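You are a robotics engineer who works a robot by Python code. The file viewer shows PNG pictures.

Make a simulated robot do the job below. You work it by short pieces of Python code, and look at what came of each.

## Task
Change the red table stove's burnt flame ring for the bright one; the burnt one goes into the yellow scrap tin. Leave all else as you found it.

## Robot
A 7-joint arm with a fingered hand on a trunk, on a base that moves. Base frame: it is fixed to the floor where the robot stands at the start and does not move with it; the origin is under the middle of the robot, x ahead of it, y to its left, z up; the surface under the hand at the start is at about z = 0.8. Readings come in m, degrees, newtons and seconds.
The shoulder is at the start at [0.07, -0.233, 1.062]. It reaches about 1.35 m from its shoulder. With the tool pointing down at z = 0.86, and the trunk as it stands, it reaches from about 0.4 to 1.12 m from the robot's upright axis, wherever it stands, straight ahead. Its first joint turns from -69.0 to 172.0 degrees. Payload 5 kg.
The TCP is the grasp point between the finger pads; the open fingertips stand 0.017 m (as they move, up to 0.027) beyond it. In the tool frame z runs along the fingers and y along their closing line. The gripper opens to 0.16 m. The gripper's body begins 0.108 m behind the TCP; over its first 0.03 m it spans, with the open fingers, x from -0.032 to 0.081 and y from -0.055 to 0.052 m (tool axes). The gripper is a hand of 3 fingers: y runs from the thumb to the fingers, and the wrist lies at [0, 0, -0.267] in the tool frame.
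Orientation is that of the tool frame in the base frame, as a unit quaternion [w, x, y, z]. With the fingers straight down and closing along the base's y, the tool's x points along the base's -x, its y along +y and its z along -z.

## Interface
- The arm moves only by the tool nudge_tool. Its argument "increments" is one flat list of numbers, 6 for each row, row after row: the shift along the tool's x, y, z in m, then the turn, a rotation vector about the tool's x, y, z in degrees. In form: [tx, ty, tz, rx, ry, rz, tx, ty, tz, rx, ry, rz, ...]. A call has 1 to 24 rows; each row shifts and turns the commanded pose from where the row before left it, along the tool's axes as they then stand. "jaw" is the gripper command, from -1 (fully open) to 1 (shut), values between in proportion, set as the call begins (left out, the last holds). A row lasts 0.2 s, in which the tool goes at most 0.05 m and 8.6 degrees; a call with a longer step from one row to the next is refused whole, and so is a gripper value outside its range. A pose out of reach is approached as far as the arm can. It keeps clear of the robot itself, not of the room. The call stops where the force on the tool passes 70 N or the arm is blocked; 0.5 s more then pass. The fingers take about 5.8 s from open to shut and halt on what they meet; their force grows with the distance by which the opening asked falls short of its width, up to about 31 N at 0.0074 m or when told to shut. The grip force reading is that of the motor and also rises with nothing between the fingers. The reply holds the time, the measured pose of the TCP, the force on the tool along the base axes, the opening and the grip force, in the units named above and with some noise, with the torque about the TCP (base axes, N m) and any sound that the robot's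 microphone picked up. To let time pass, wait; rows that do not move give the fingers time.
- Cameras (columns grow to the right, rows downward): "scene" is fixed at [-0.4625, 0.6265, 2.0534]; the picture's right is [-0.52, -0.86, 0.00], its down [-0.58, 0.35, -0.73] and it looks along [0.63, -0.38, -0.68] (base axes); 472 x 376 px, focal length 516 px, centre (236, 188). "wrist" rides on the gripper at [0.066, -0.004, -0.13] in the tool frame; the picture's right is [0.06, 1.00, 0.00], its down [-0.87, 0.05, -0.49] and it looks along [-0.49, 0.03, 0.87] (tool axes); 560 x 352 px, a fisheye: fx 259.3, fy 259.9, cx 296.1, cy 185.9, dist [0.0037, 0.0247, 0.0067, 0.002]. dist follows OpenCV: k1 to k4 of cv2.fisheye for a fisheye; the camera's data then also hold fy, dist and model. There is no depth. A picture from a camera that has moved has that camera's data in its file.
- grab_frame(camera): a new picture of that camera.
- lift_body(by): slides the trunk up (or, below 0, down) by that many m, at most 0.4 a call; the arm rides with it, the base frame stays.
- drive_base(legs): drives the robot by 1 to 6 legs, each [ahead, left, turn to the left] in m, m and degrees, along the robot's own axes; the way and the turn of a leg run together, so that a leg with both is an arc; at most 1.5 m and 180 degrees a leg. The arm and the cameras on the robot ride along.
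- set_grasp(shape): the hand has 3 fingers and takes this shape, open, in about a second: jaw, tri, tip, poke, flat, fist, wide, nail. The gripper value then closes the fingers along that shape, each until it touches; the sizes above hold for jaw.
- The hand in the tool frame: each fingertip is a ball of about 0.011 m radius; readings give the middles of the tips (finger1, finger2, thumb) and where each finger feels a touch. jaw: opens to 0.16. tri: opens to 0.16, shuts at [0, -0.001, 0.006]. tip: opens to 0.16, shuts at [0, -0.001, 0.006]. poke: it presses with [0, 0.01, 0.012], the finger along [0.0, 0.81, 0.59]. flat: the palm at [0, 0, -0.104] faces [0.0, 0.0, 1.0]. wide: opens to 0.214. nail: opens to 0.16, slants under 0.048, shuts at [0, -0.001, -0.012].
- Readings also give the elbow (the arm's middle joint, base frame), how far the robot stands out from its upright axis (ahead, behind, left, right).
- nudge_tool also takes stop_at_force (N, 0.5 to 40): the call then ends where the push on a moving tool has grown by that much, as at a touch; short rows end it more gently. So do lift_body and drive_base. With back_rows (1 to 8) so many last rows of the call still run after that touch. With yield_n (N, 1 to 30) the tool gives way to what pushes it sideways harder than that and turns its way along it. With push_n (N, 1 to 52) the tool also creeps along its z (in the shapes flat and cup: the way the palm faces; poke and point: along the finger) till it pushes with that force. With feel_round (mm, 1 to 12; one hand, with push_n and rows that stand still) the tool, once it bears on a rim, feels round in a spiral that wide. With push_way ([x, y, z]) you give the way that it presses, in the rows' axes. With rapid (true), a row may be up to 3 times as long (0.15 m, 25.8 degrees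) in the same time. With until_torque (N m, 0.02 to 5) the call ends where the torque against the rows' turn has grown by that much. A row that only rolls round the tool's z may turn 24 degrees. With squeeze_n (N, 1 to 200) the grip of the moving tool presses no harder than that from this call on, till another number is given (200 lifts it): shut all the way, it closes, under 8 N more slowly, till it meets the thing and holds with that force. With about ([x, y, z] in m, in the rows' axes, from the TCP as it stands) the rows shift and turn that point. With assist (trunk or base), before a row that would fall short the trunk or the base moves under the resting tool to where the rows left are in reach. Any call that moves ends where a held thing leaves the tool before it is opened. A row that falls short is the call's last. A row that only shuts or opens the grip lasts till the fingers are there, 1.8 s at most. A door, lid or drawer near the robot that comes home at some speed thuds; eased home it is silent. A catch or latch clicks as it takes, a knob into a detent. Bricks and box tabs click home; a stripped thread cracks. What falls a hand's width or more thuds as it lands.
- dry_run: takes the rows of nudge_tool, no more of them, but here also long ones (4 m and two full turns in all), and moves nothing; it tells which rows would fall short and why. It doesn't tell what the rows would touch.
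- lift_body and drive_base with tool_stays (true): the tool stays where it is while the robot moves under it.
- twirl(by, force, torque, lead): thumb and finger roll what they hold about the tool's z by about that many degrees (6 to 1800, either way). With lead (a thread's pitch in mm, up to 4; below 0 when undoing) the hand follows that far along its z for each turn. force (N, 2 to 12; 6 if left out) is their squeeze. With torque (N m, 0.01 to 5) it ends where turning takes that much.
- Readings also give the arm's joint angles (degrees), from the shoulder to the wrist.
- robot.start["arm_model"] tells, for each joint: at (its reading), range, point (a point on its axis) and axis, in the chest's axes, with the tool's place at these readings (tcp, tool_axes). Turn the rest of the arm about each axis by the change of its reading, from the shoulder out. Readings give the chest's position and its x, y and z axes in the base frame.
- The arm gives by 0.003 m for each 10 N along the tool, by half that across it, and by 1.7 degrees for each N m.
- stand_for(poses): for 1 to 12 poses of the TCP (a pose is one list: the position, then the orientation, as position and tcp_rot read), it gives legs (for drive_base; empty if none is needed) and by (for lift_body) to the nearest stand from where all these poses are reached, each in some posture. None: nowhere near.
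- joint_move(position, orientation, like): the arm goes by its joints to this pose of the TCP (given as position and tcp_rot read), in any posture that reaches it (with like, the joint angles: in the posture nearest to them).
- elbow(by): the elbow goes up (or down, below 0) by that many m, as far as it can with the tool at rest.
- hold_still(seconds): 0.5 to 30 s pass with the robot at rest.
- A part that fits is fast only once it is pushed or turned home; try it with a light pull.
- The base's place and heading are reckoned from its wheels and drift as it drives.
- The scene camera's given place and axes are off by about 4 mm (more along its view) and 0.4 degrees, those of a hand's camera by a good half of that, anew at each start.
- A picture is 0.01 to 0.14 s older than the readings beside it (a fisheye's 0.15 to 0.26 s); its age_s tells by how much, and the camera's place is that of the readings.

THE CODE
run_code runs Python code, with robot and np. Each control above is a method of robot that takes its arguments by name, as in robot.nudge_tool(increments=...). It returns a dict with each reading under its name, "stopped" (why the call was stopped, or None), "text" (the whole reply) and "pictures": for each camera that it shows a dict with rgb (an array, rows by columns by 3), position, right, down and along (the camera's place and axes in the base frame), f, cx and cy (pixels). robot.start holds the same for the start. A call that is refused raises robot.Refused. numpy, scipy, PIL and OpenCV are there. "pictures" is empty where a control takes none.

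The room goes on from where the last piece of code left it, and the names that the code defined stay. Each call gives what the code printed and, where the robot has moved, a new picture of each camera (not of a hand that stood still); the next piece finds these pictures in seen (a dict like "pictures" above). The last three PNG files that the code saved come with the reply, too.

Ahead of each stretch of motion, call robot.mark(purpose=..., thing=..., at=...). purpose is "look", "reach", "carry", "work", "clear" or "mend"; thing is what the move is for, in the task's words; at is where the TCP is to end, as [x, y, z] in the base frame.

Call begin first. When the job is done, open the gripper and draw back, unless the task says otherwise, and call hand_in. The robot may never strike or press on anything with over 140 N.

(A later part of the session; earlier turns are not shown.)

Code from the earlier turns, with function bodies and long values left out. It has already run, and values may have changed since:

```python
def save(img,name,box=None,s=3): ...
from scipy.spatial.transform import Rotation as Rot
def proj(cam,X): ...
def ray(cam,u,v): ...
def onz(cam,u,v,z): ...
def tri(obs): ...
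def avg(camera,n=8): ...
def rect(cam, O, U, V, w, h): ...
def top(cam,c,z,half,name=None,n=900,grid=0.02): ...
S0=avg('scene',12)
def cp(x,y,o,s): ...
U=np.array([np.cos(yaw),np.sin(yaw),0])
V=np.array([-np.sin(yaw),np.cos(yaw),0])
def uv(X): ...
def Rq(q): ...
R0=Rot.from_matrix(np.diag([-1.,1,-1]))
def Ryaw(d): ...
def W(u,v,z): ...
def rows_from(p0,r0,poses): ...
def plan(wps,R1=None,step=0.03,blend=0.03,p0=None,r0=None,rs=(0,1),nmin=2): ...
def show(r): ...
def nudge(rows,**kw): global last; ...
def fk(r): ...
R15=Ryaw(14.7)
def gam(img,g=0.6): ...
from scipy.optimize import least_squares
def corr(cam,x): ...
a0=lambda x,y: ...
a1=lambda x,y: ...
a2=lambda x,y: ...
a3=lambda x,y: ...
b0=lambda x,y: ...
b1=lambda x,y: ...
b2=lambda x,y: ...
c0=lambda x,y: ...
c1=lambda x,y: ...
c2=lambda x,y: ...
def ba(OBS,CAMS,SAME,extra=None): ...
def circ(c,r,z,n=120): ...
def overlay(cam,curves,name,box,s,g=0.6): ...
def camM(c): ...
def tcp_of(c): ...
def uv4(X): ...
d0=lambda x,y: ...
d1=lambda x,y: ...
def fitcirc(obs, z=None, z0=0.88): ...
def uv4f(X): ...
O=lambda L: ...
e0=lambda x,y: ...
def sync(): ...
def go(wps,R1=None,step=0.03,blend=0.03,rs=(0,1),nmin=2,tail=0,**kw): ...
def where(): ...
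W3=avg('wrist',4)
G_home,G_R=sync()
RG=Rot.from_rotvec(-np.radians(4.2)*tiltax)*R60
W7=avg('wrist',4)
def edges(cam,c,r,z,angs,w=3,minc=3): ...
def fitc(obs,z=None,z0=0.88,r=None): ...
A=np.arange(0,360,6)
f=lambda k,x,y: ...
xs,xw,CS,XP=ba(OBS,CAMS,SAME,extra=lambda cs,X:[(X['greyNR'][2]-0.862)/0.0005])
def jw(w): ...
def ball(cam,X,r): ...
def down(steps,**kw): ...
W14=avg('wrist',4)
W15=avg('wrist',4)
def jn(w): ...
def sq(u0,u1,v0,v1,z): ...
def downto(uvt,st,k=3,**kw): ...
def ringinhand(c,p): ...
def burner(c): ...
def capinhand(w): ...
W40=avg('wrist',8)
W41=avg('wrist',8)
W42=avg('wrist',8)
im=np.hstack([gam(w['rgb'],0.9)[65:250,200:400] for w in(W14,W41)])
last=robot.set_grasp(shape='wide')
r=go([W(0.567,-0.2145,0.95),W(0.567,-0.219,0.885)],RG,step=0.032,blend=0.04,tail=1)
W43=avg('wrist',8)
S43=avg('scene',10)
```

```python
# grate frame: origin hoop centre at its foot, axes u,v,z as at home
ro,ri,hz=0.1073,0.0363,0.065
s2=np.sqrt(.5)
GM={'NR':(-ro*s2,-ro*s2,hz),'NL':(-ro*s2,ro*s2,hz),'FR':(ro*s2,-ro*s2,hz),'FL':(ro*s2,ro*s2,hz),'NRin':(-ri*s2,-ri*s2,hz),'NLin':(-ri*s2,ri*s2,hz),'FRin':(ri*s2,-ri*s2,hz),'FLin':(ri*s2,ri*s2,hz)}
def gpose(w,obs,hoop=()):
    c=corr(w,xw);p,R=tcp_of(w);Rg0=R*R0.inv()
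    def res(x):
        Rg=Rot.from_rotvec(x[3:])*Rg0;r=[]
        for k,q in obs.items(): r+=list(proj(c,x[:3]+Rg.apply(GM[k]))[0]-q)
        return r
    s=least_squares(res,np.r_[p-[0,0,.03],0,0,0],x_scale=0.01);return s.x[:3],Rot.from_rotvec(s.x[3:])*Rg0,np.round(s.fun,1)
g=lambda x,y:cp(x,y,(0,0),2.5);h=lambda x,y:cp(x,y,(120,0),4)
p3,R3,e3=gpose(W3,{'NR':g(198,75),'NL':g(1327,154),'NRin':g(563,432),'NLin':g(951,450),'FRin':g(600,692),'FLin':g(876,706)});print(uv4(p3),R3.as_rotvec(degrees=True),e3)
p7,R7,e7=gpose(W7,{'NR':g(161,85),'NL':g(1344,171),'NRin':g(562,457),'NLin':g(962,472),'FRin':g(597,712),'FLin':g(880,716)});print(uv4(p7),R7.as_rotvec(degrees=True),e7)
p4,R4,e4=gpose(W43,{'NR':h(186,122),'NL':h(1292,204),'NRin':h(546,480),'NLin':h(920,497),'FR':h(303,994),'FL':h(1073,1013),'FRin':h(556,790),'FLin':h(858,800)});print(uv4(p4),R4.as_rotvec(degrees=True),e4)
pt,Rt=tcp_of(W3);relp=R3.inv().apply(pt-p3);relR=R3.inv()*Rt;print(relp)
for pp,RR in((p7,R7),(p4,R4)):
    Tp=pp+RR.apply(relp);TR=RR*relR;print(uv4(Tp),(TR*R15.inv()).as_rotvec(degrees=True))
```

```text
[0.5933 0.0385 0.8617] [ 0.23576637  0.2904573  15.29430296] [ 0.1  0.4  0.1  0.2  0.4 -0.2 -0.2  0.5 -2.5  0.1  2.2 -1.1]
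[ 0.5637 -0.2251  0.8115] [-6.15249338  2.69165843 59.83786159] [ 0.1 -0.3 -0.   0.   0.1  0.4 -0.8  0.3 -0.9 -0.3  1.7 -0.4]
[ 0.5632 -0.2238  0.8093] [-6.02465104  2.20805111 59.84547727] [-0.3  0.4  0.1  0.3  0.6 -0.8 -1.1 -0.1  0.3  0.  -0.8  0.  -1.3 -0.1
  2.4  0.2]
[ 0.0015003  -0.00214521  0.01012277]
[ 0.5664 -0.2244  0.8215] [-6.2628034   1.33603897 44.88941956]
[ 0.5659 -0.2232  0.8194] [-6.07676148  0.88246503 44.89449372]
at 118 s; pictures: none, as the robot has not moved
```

```python
RG2=Rot.from_rotvec([-6.1,1.0,44.9],degrees=True)*R15
r=go([W(0.566,-0.2236,0.8203)],RG2,step=0.013,tail=1)
W44=avg('wrist',4)
im=np.vstack([gam(w['rgb'],0.7) for w in(W3,W44)]);save(im,'a.png',None,2)
```

```text
{'stopped': None, 'clock': 119.4, 'position': [0.6039, -0.0756, 0.8203], 'tcp_rot': [-0.016, -0.497, 0.866, -0.05], 'wrist_force': [-0.7, 0.7, -0.1], 'moment': [0.01, 0.01, 0.01], 'opening': 0.2133, 'grip_force': 0.2, 'shape': 'wide', 'fingertips': [[0.0155, 0.1194, -0.012], [-0.0153, 0.1176, -0.0122], [-0.0008, -0.1186, -0.0155]], 'joint angles': [128.1, 21.7, -121.2, 124.6, -64.4, 19.9, 36.9], 'elbow': [0.5029, -0.4108, 1.3744], "joints allow a turn about the tool's z of": [130.0, -210.0], 'chest position': [0.003, -0.003, 1.0616]}
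  at uv [ 0.5653 -0.2257  0.8205] rot [-6.2   1.03 44.98]
at 119 s; pictures: scene, wrist, a.png
```

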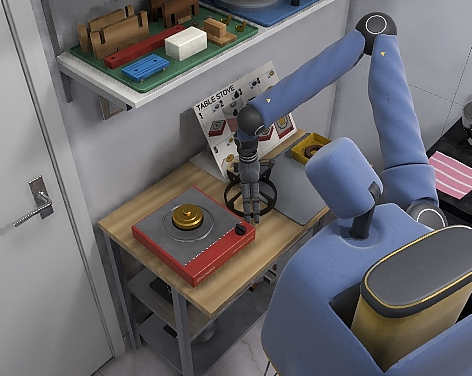

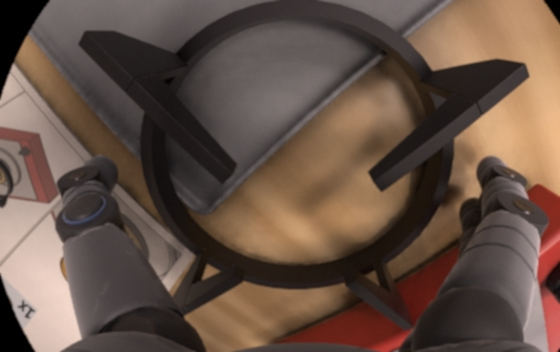

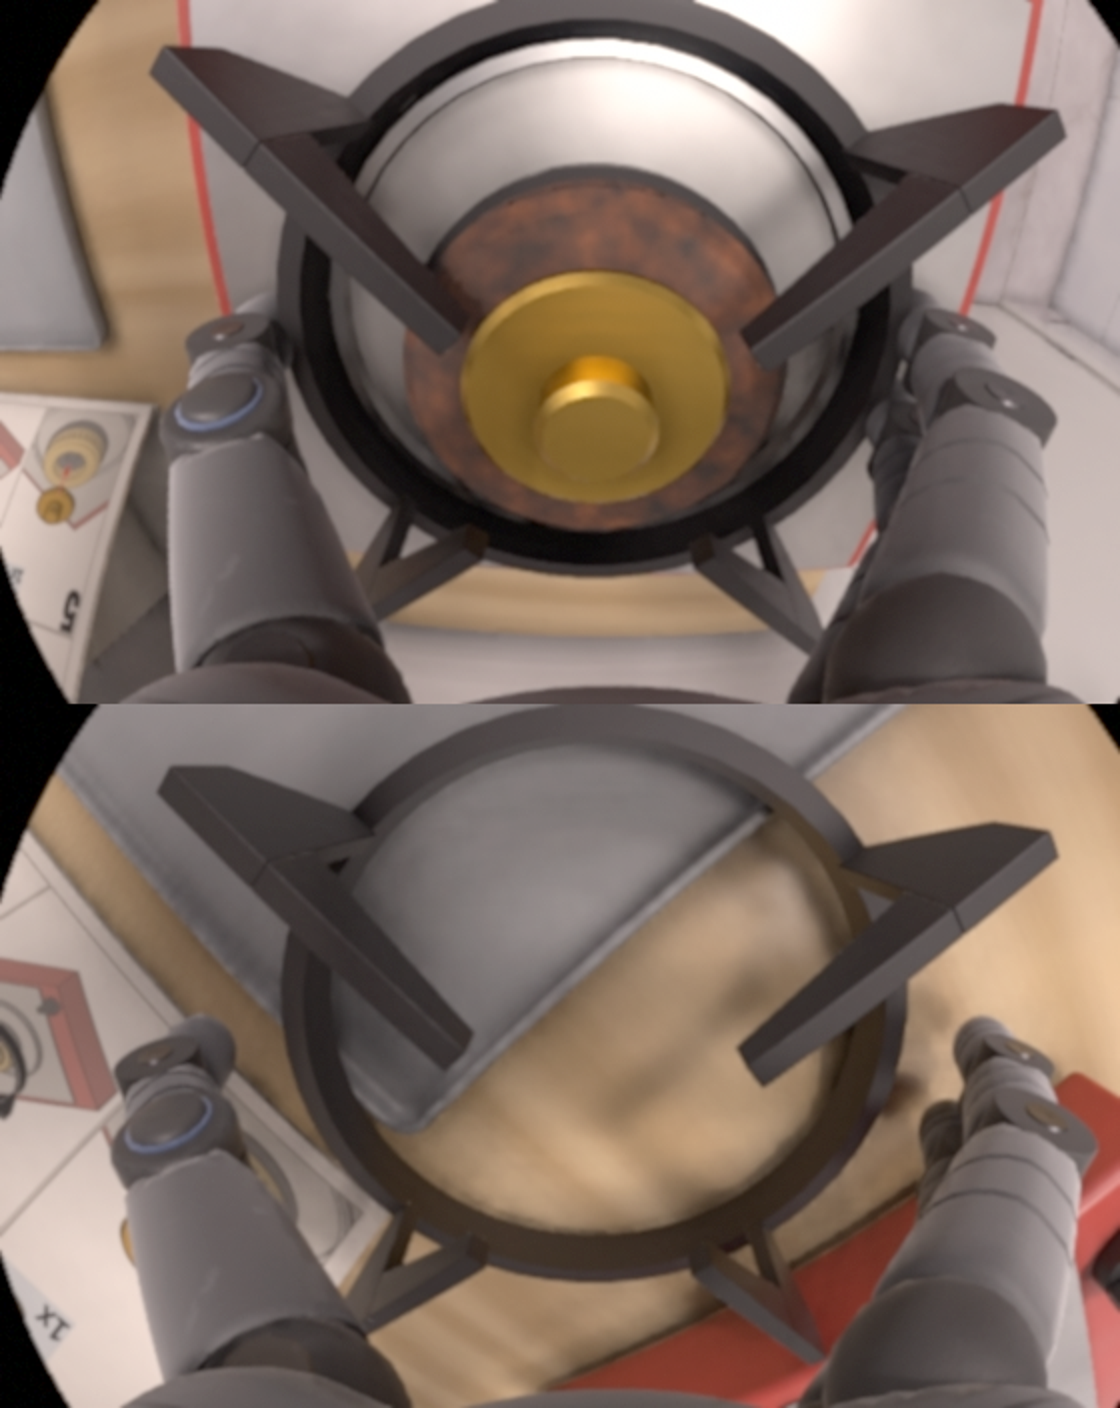

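```python
r=nudge([-.0018,0,0,0,0,0]+[0.]*18,jaw=1,squeeze_n=26);where()
W45=avg('wrist',4)
if r['grip_force']>20 and all(t is not None for t in r['touch']):
    robot.mark(purpose='carry',thing="the stove's pan support",at=[float(x) for x in G_home])
    p,R=sync();r=nudge([float(x) for s in (.002,.004,.005,.004,0) for x in list(R.inv().apply([0,0,s]))+[0,0,0]]);where()
W46=avg('wrist',4)
im=np.vstack([gam(w['rgb'],0.7) for w in(W45,W46)]);save(im,'a.png',None,2)
```

```text
{'stopped': None, 'clock': 120.7, 'position': [0.6053, -0.0737, 0.8201], 'tcp_rot': [-0.016, -0.497, 0.866, -0.051], 'wrist_force': [-0.1, -0.5, 1.6], 'mean force': [0.05, -0.11, 0.12], 'moment': [0.02, 0.0, 0.03], 'opening': 0.1804, 'grip_force': 0.1, 'shape': 'wide', 'fingertips': [[0.0161, 0.1006, -0.0005], [-0.0151, 0.1005, 0.0003], [-0.0002, -0.1035, -0.0023]], 'touch': [[0.0136, 0.0893, -0.0098], [-0.0144, 0.0887, -0.0096], [0.0001, -0.0905, -0.0093]], 'joint angles': [128.0, 21.5, -121.1, 124.4, -64.5, 19.9, 37.0], 'elbow': [0.5029, -0.4081, 1.3769], "joints allow a turn about the tool's z of": [130.0, -210.0], 'chest position': [0.0029, -0.0029, 1.0616]}
  at uv [ 0.5667 -0.2247  0.8209] rot [-6.27  0.89 45.11]
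at 121 s; pictures: scene, wrist, a.png
```

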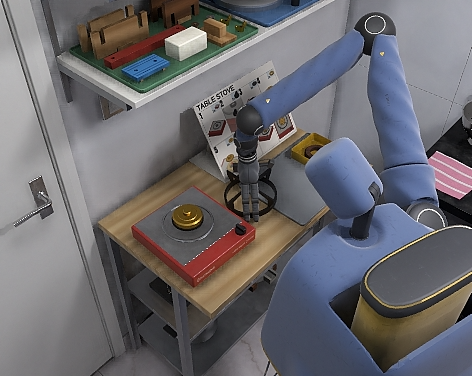

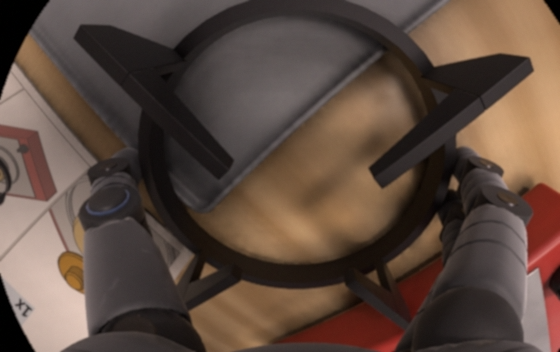

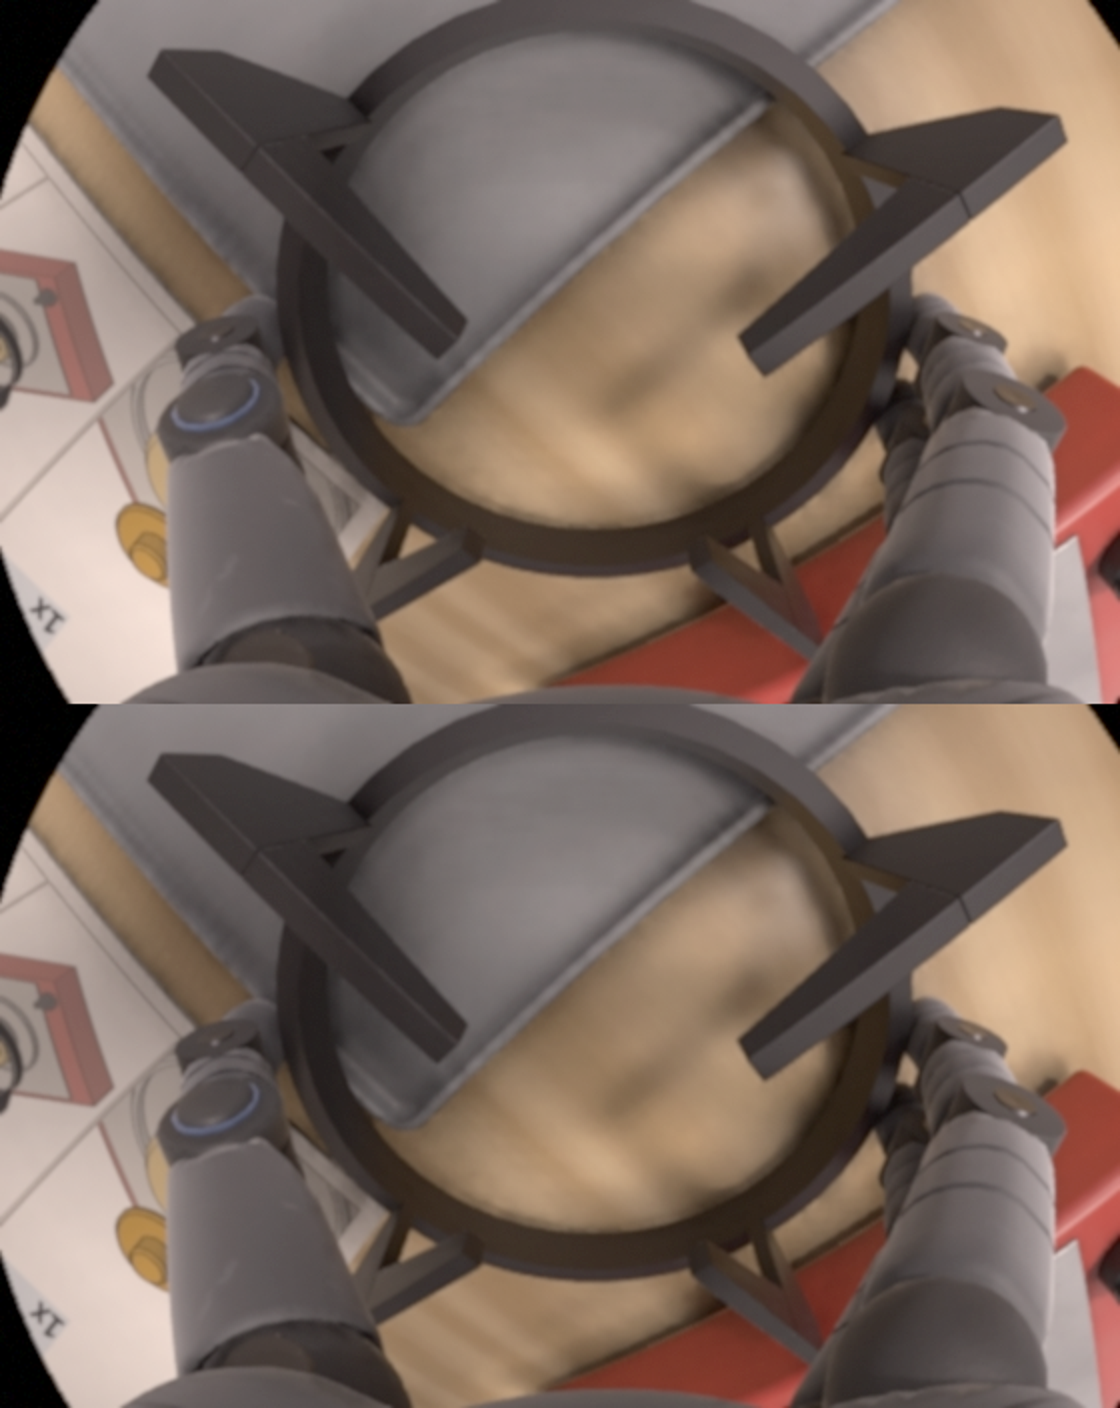

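```python
r=nudge([0.]*18,jaw=1,squeeze_n=26);where()
W45=avg('wrist',4)
if r['grip_force']>20 and all(t is not None for t in r['touch']):
    robot.mark(purpose='carry',thing="the stove's pan support",at=[float(x) for x in G_home])
    p,R=sync();r=nudge([float(x) for s in (.002,.004,.005,.004,0) for x in list(R.inv().apply([0,0,s]))+[0,0,0]]);where()
W46=avg('wrist',4)
im=np.vstack([gam(w['rgb'],0.7) for w in(W45,W46)]);save(im,'a.png',None,2)
```

```text
{'stopped': None, 'clock': 121.4, 'position': [0.6043, -0.0749, 0.8224], 'tcp_rot': [-0.016, -0.496, 0.866, -0.051], 'wrist_force': [-0.3, -0.1, 3.5], 'mean force': [0.5, -0.4, 2.85], 'moment': [-0.06, -0.1, 0.01], 'opening': 0.1789, 'grip_force': 25.5, 'shape': 'wide', 'fingertips': [[0.0146, 0.0985, 0.0014], [-0.0147, 0.0994, 0.0007], [0.0, -0.1006, -0.001]], 'touch': [[0.0137, 0.0898, -0.0095], [-0.0149, 0.0888, -0.0089], [0.0002, -0.0916, -0.0083]], 'joint angles': [128.0, 21.5, -121.0, 124.4, -64.5, 19.9, 37.0], 'elbow': [0.5034, -0.4067, 1.3758], "joints allow a turn about the tool's z of": [130.0, -210.0], 'chest position': [0.0027, -0.0029, 1.0616]}
  at uv [ 0.5665 -0.2234  0.8218] rot [-6.2   0.88 45.04]
{'stopped': None, 'clock': 122.6, 'position': [0.6057, -0.0735, 0.8335], 'tcp_rot': [-0.017, -0.498, 0.866, -0.05], 'wrist_force': [-0.2, 0.2, -5.7], 'moment': [0.02, -0.02, -0.03], 'opening': 0.1788, 'grip_force': 26.0, 'shape': 'wide', 'fingertips': [[0.0146, 0.0985, 0.0014], [-0.0152, 0.098, 0.002], [0.0, -0.1006, -0.001]], 'touch': [[0.014, 0.0888, -0.0085], [-0.0136, 0.0889, -0.0097], [0.0004, -0.0906, -0.0064]], 'joint angles': [128.9, 21.9, -120.4, 124.2, -65.1, 21.3, 36.6], 'elbow': [0.4968, -0.4101, 1.3821], "joints allow a turn about the tool's z of": [130.0, -210.0], 'chest position': [0.0032, -0.0029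, 1.0616]}
  at uv [ 0.5669 -0.2249  0.8355] rot [-6.18  1.05 44.95]
at 123 s; pictures: scene, wrist, a.png
```

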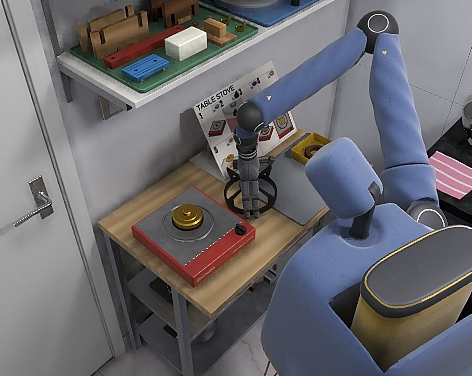

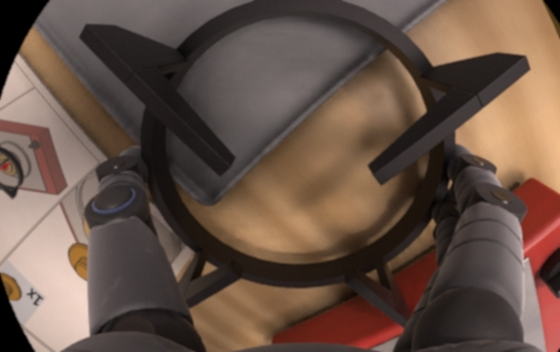

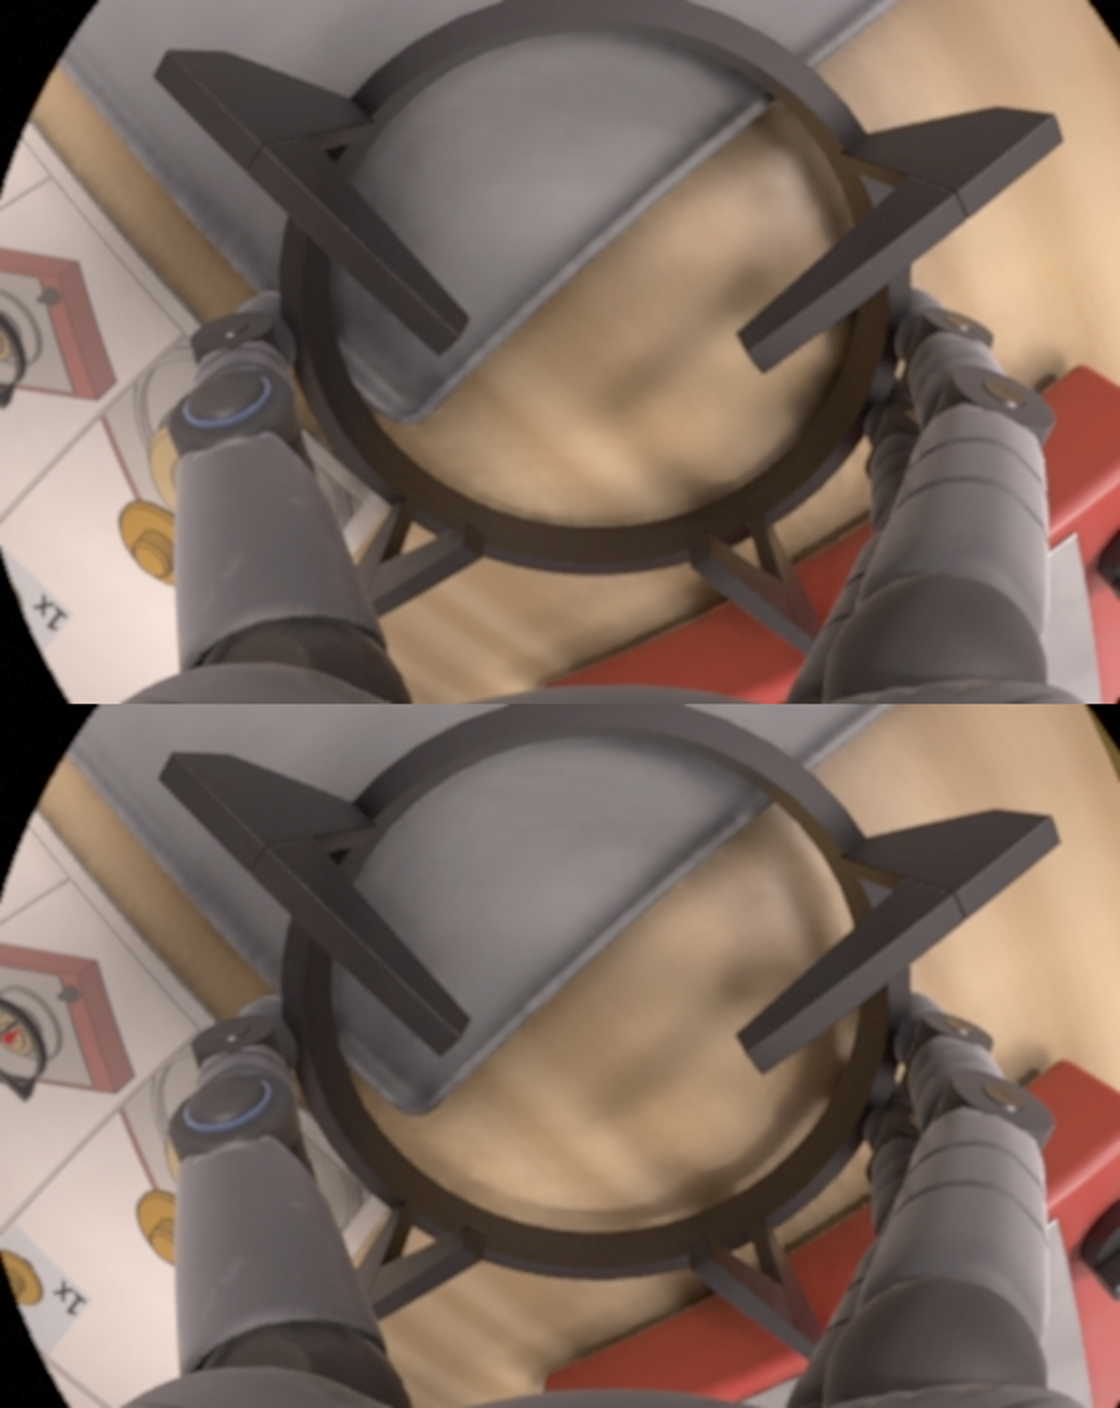

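```python
GH=uv4f(G_home)[:2]
r=go([W(0.567,-0.225,0.952),W(*GH,0.952),W(*GH,0.887)],G_R,step=0.024,blend=0.035,rs=(0.18,0.8),tail=2)
W47=avg('wrist',8);S47=avg('scene',6)
im=np.vstack([gam(w['rgb'],0.7) for w in(W3,W47)]);save(im,'b.png',None,2);save(gam(W47['rgb'],0.7),'a.png',None,2.5)
```

```text
{'stopped': None, 'clock': 126.8, 'position': [0.5683, 0.186, 0.8829], 'tcp_rot': [0.001, -0.133, 0.991, -0.002], 'wrist_force': [-1.0, -0.4, -5.9], 'mean force': [-0.03, 0.1, -6.46], 'moment': [-0.01, 0.04, 0.01], 'opening': 0.1804, 'grip_force': 26.2, 'shape': 'wide', 'fingertips': [[0.0146, 0.0985, 0.0014], [-0.0146, 0.0991, 0.0011], [0.0, -0.1006, -0.001]], 'touch': [[0.0141, 0.0888, -0.0096], [-0.0149, 0.0882, -0.0091], [-0.0001, -0.0907, -0.0076]], 'joint angles': [125.3, 3.2, -105.2, 110.9, -65.0, 27.9, 94.0], 'elbow': [0.5346, -0.228, 1.3797], "joints allow a turn about the tool's z of": [80.0, -280.0], 'chest position': [0.0054, -0.0012, 1.0614]}
  at uv [0.5971 0.035  0.8843] rot [-0.22 -0.26  0.56]
at 127 s; pictures: scene, wrist, b.png, a.png
```

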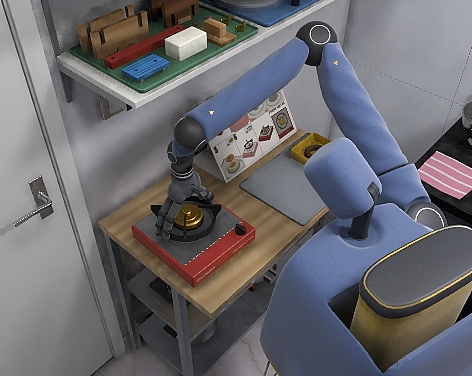

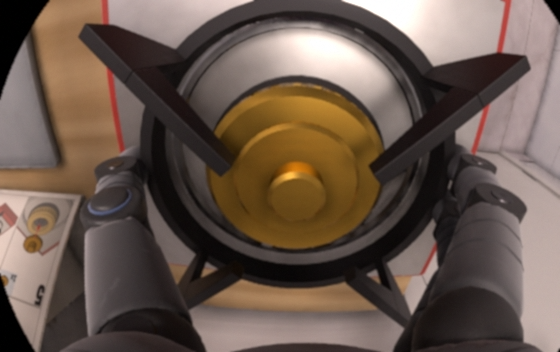

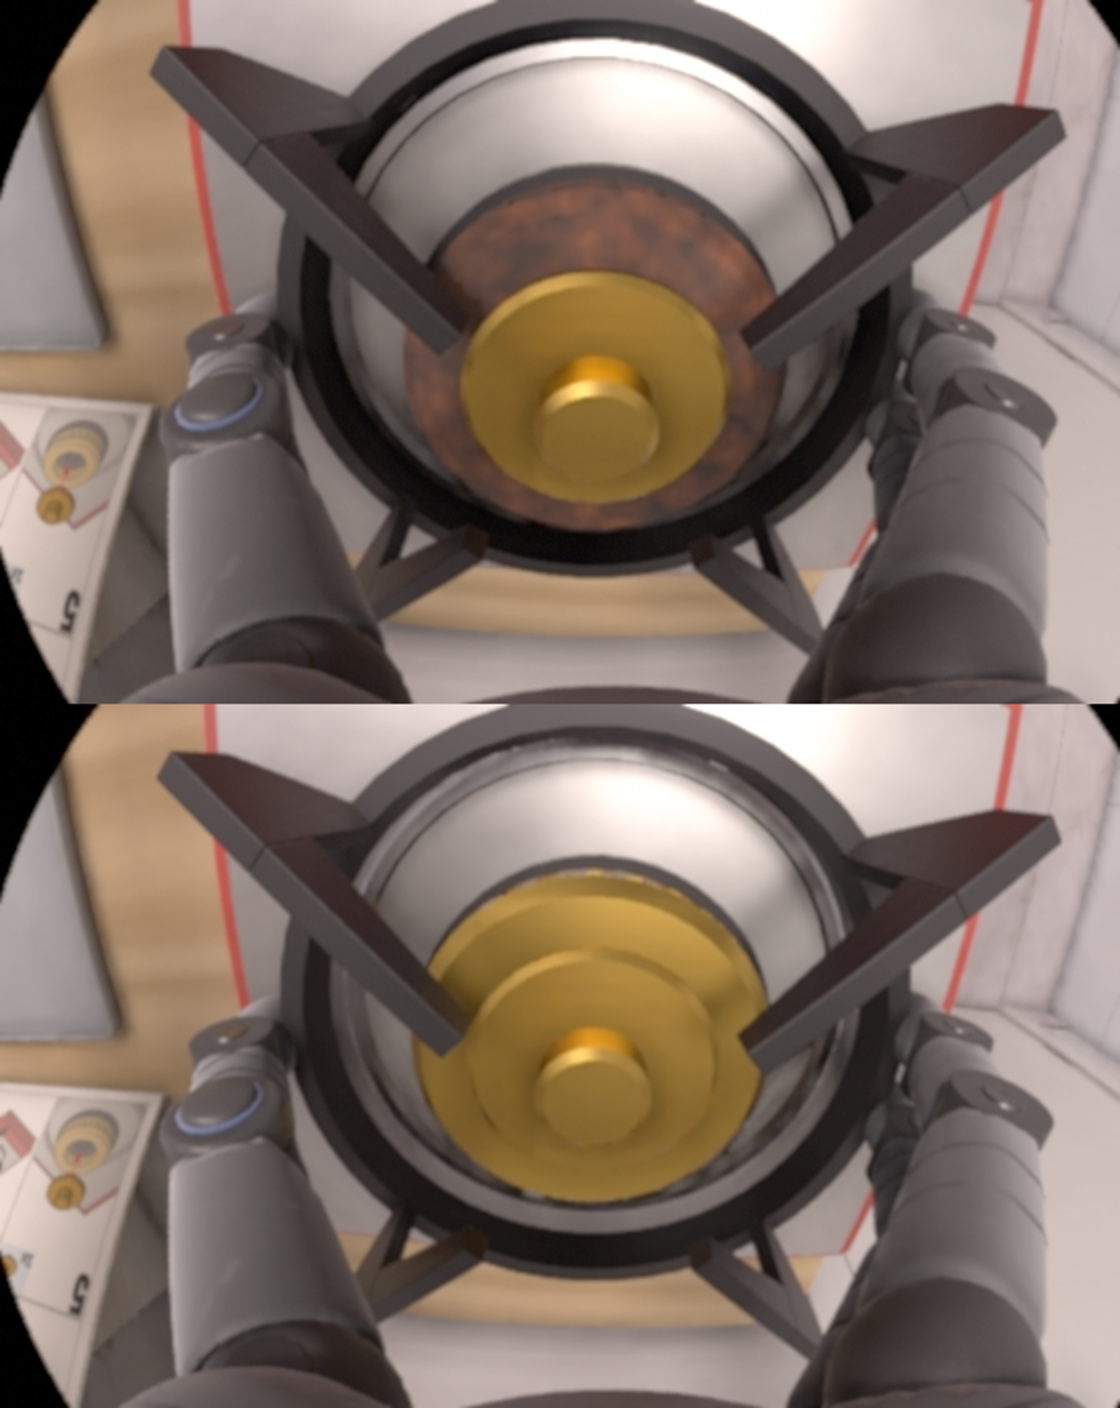

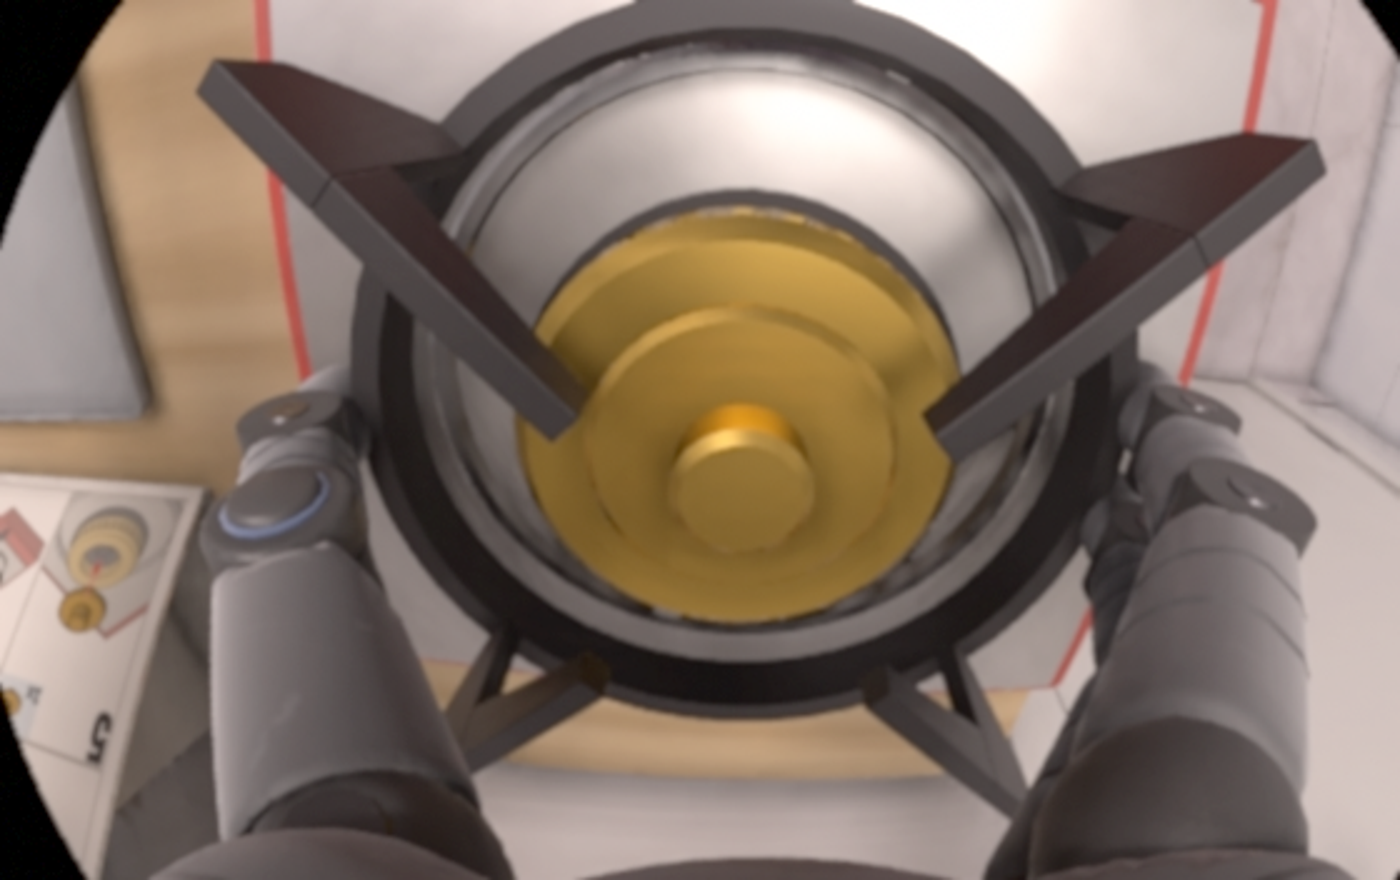

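```python
p5,R5,e5=gpose(W47,{'NR':g(207,76),'NL':g(1319,156),'NRin':g(565,431),'NLin':g(949,450),'FRin':g(600,690),'FLin':g(875,704)});print(uv4(p5),R5.as_rotvec(degrees=True),e5);print(uv4(p3),R3.as_rotvec(degrees=True))
for w,k in ((W3,(746,547)),(W47,(743,497))):
    c=corr(w,xw)
    print(uv4(onz(c,*g(*k),0.9165)),fitc(edges(c,(0.5935,0.037),0.050,0.884,np.r_[120:240:3],5),z=0.884,r=0.05),fitc(edges(c,(0.5935,0.037),0.0307,0.9024,A,4),z=0.9024))
```

```text
[0.5964 0.0371 0.8733] [ 4.97452114e-03 -2.36600595e-01  1.54341796e+01] [-0.   0.5  0.2  0.4  0.6 -0.4 -0.4  0.1 -2.3  0.3  2.  -0.8]
[0.5933 0.0385 0.8617] [ 0.23576637  0.2904573  15.29430296]
[0.5926 0.038  0.9165] (array([0.5934, 0.0378, 0.05  , 0.884 ]), 0.00021, 40) (array([0.5933, 0.0378, 0.0307, 0.9024]), 0.00016, 60)
[0.5932 0.0362 0.9165] (array([0.5939, 0.0361, 0.05  , 0.884 ]), 0.00018, 40) (array([0.5932, 0.0361, 0.0308, 0.9024]), 0.00031, 39)
at 127 s; pictures: none, as the robot has not moved
```

```python
p,R=sync();cur=uv4f(p)[:2]
r=downto(cur+[-0.0031,-0.0003],[.001,.001,.0015]+[.0015]*8,k=2,stop_at_force=9)
W48=avg('wrist',8)
im=np.vstack([gam(w['rgb'],0.7) for w in(W3,W48)]);save(im,'b.png',None,2)
```

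```text
{'stopped': None, 'clock': 129.3, 'position': [0.5642, 0.1855, 0.8727], 'tcp_rot': [0.0, -0.129, 0.992, -0.001], 'wrist_force': [0.0, 0.7, 1.7], 'moment': [-0.02, 0.02, 0.05], 'opening': 0.1805, 'grip_force': 26.0, 'shape': 'wide', 'fingertips': [[0.0146, 0.0985, 0.0014], [-0.0148, 0.0981, 0.0013], [0.0, -0.1006, -0.001]], 'touch': [[0.0143, 0.0885, -0.0079], [-0.0139, 0.0897, -0.008], [0.0001, -0.0913, -0.0088]], 'joint angles': [124.7, 3.0, -105.5, 111.5, -64.6, 27.1, 94.9], 'elbow': [0.5376, -0.2259, 1.3739], "joints allow a turn about the tool's z of": [80.0, -280.0], 'chest position': [0.0044, -0.0018, 1.0605]}
  at uv [0.5923 0.0364 0.8732] rot [-0.15 -0.16  0.34]
at 129 s; pictures: scene, wrist, b.png
```

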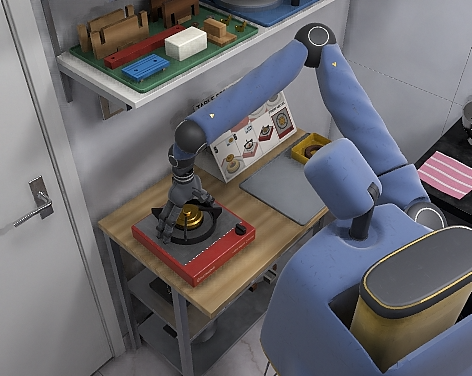

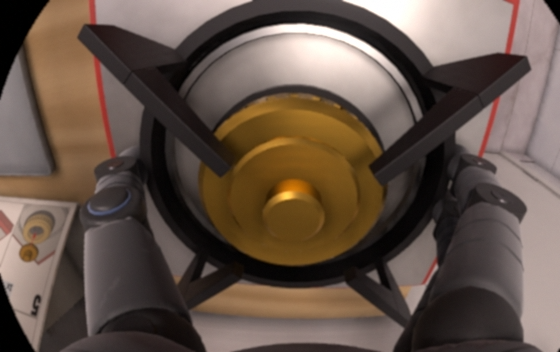

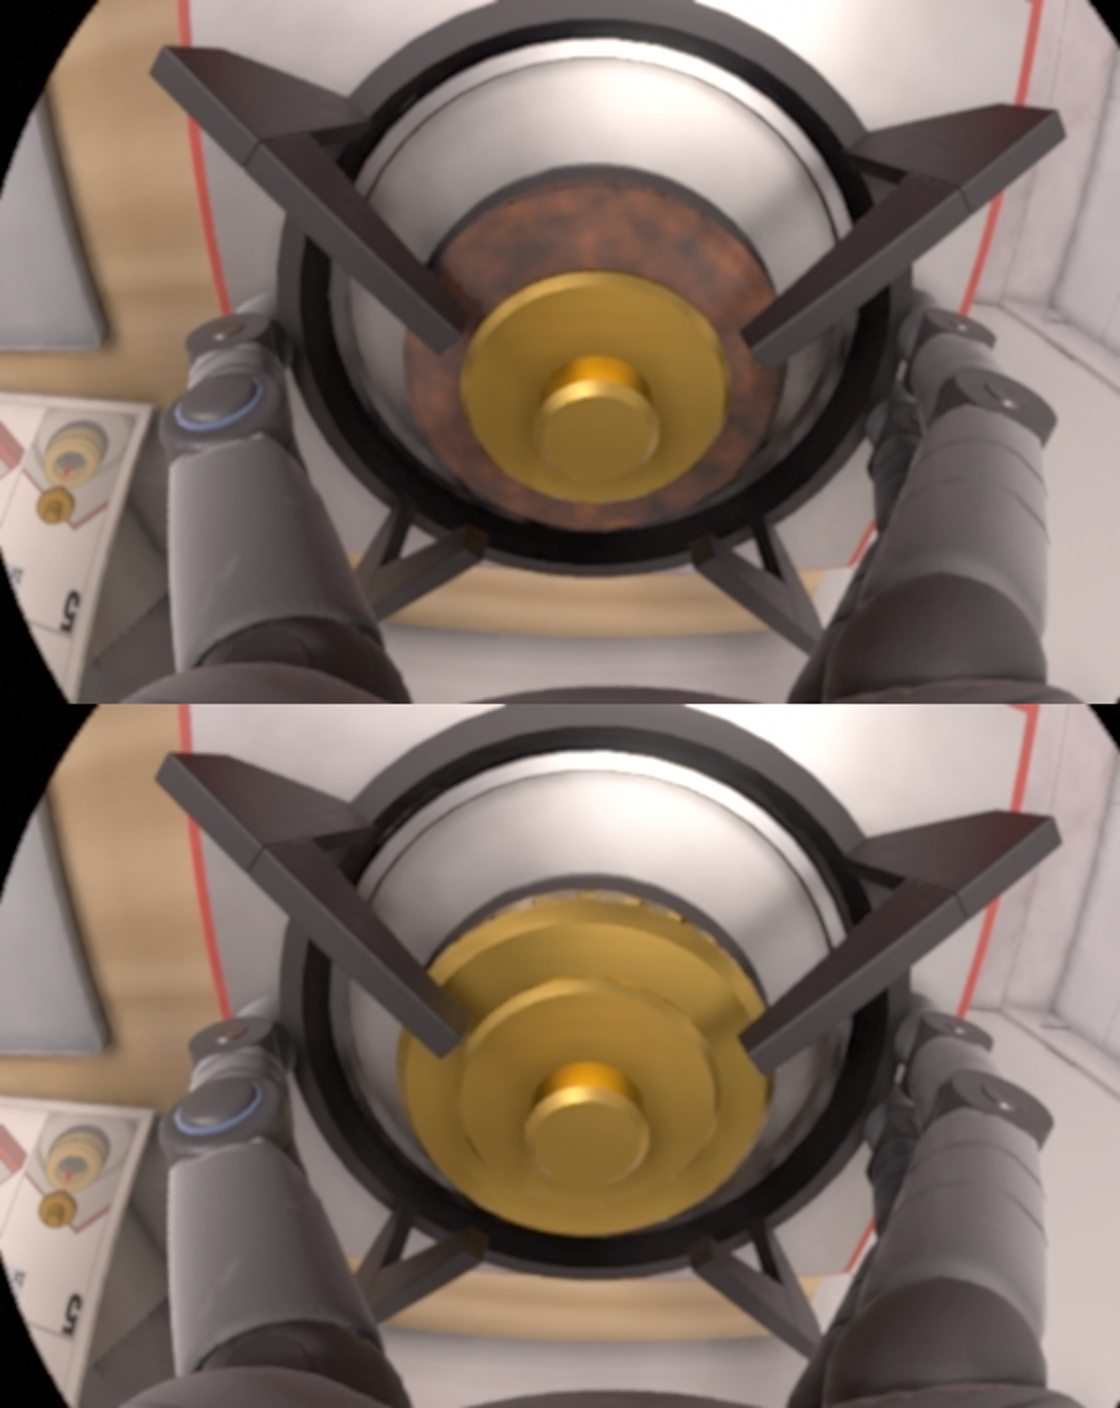

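```python
save(gam(W48['rgb'],0.7),'a.png',None,2.5)
k=lambda x,y:cp(x,y-704,(0,0),2)
p6,R6,e6=gpose(W48,{'NR':k(163,766),'NL':k(1055,829),'NRin':k(452,1050),'NLin':k(760,1066),'FRin':k(480,1256),'FLin':k(700,1267)});print(uv4(p6),R6.as_rotvec(degrees=True),e6)
for w in (W3,W48):
    c=corr(w,xw)
    print('rim',fitc(edges(c,(0.5935,0.037),0.075,0.863,np.r_[75:110:3,140:220:3,250:285:3],5,1),z=0.863),'hoop',fitc(edges(c,(0.593,0.038),0.0915,0.881,np.r_[-30:30:3,55:70:3,-70:-55:3,100:112:3,248:260:3,140:158:3,202:220:3],5),z=0.881))
```

```text
[0.5915 0.0384 0.8623] [-0.15615903  0.05586659 15.24683534] [-0.   0.5  0.4  0.7  0.5 -0.3 -0.8 -0.5 -2.2  0.5  2.1 -0.8]
rim (array([0.5919, 0.0379, 0.0749, 0.863 ]), 0.00021, 46) hoop (array([0.5932, 0.0381, 0.0906, 0.881 ]), 0.00011, 48)
rim (array([0.5918, 0.0369, 0.0752, 0.863 ]), 0.0003, 48) hoop (array([0.5915, 0.0381, 0.0909, 0.881 ]), 0.00012, 47)
at 129 s; pictures: a.png
```

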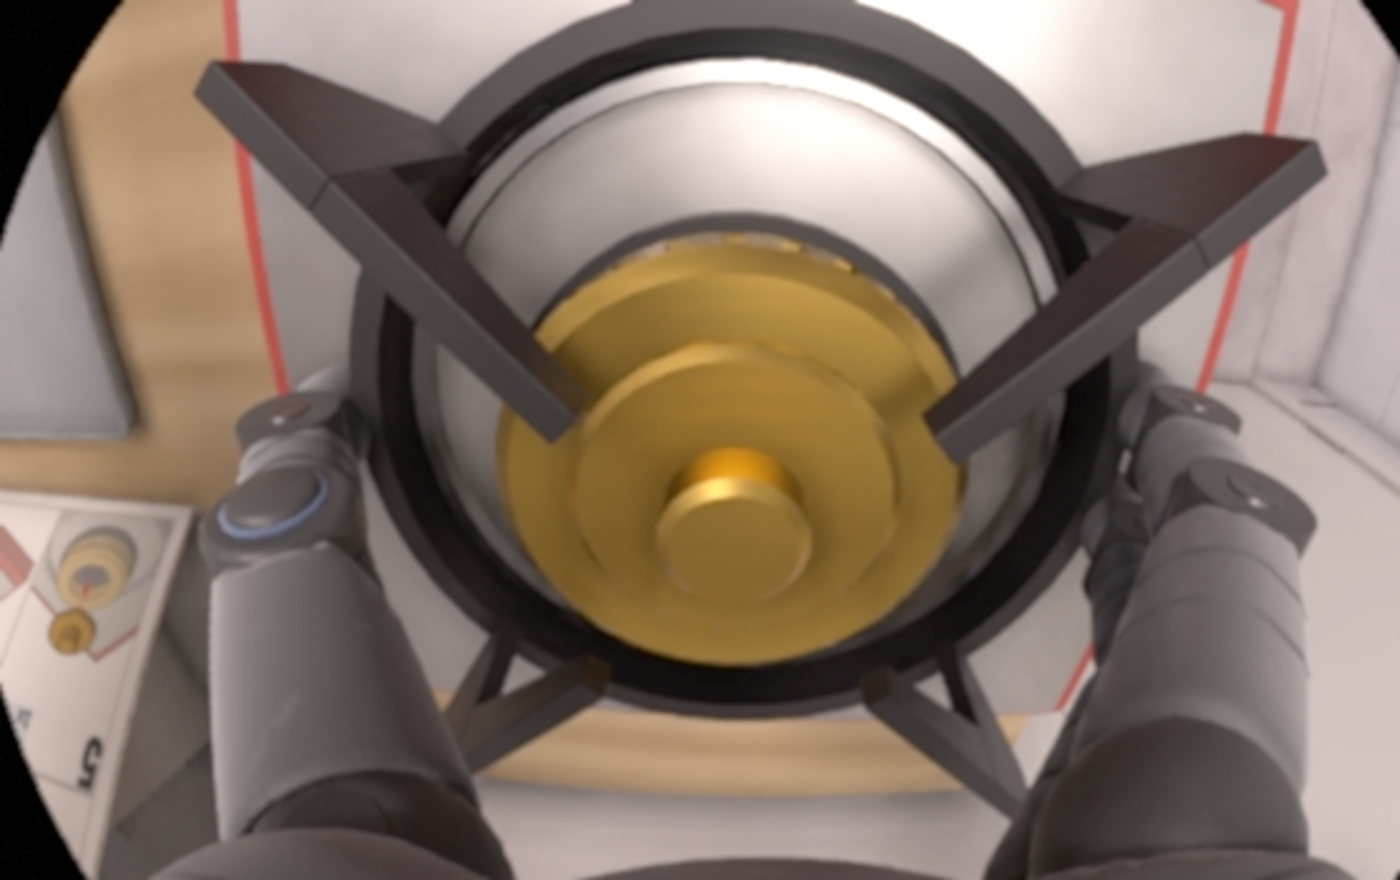

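```python
p,R=sync();d=R.inv().apply(0.0017*U-0.0012*V)
r=nudge([float(d[0]),float(d[1]),0,0,0,0]+[0.]*6)
def centring(w):
    c=corr(w,xw)
    print('rim',fitc(edges(c,(0.5925,0.037),0.075,0.863,np.r_[75:110:3,140:220:3,250:285:3],5,1),z=0.863),'hoop',fitc(edges(c,(0.593,0.038),0.0915,0.881,np.r_[-30:30:3,55:70:3,-70:-55:3,100:112:3,248:260:3,140:158:3,202:220:3],5),z=0.881))
centring(avg('wrist',6))
robot.mark(purpose='clear',thing="the stove's pan support",at=list(W(0.50,-0.04,1.05)))
r=nudge([0.]*12,jaw=-1);where()
W49=avg('wrist',6);centring(W49)
if r['opening']>0.2:
    r=go([W(0.593,0.036,0.975),W(0.50,-0.04,1.05)],R15,step=0.028,blend=0.03,tail=1)
    print([uv(p) for p in fk(last)[3:]])
W50=avg('wrist',8);S50=avg('scene',12)
save(gam(W50['rgb'],0.7),'a.png',None,2.5)
im=np.hstack([gam(s['rgb'],0.7)[170:295,120:270] for s in(S0,S50)]);save(im,'b.png',None,5.5)
save(np.clip(abs(S50['rgb'].astype(int)-S0['rgb'])*3,0,255).astype(np.uint8),'c.png',None,2.5)
```

```text
{'stopped': None, 'clock': 129.8, 'position': [0.5662, 0.1854, 0.8728], 'tcp_rot': [0.0, -0.13, 0.992, -0.001], 'wrist_force': [-2.4, 0.5, 3.1], 'moment': [-0.08, -0.02, -0.01], 'opening': 0.1808, 'grip_force': 26.3, 'shape': 'wide', 'fingertips': [[0.0146, 0.0985, 0.0014], [-0.0148, 0.099, 0.001], [0.0, -0.1006, -0.001]], 'touch': [[0.0147, 0.0893, -0.0081], [-0.0137, 0.089, -0.0072], [0.0, -0.091, -0.0087]], 'joint angles': [124.6, 3.0, -105.6, 111.3, -64.6, 27.1, 94.7], 'elbow': [0.5369, -0.2268, 1.3717], "joints allow a turn about the tool's z of": [80.0, -280.0], 'chest position': [0.004, -0.0018, 1.0604]}
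rim (array([0.594 , 0.0363, 0.0758, 0.863 ]), 0.00023, 47) hoop (array([0.5942, 0.0375, 0.0917, 0.881 ]), 0.0001, 46)
{'stopped': None, 'clock': 132.2, 'position': [0.5659, 0.1848, 0.8735], 'tcp_rot': [-0.001, -0.129, 0.992, 0.0], 'wrist_force': [-1.1, -0.2, 0.1], 'mean force': [0.03, 0.31, -1.05], 'moment': [0.0, 0.06, -0.05], 'opening': 0.2139, 'grip_force': 0.1, 'shape': 'wide', 'fingertips': [[0.0143, 0.1184, -0.0117], [-0.0155, 0.1182, -0.0108], [0.0003, -0.1194, -0.0153]], 'joint angles': [124.6, 3.2, -105.5, 111.4, -64.6, 27.1, 94.7], 'elbow': [0.5388, -0.2317, 1.3719], "joints allow a turn about the tool's z of": [80.0, -280.0], 'chest position': [0.0045, -0.0019, 1.0604]}
  at uv [0.5944 0.0346 0.8742] rot [-0.15 -0.15  0.22]
rim (array([0.5926, 0.0369, 0.0756, 0.863 ]), 0.00022, 47) hoop (array([0.5939, 0.0366, 0.0915, 0.881 ]), 0.00014, 47)
{'stopped': None, 'clock': 134.7, 'position': [0.4948, 0.0877, 1.0467], 'tcp_rot': [0.0, -0.129, 0.992, 0.0], 'wrist_force': [-0.2, -0.5, 0.6], 'moment': [0.0, -0.01, -0.01], 'opening': 0.2133, 'grip_force': 0.0, 'shape': 'wide', 'fingertips': [[0.0143, 0.1184, -0.0117], [-0.0155, 0.1182, -0.0108], [0.0003, -0.1194, -0.0153]], 'joint angles': [137.3, 15.7, -96.2, 120.1, -70.7, 42.2, 94.4], 'elbow': [0.4448, -0.351, 1.4638], "joints allow a turn about the tool's z of": [80.0, -270.0], 'chest position': [0.005, -0.0025, 1.061]}
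  at uv [ 0.5001 -0.0419  1.0453] rot [-0.04 -0.25  0.33]
[array([ 0.345, -0.451,  1.464]), array([ 0.435, -0.042,  1.384]), array([ 0.498, -0.037,  1.314]), array([ 0.499, -0.037,  1.259]), array([ 0.499, -0.038,  1.048])]
at 135 s; pictures: scene, wrist, a.png, b.png, c.png
```

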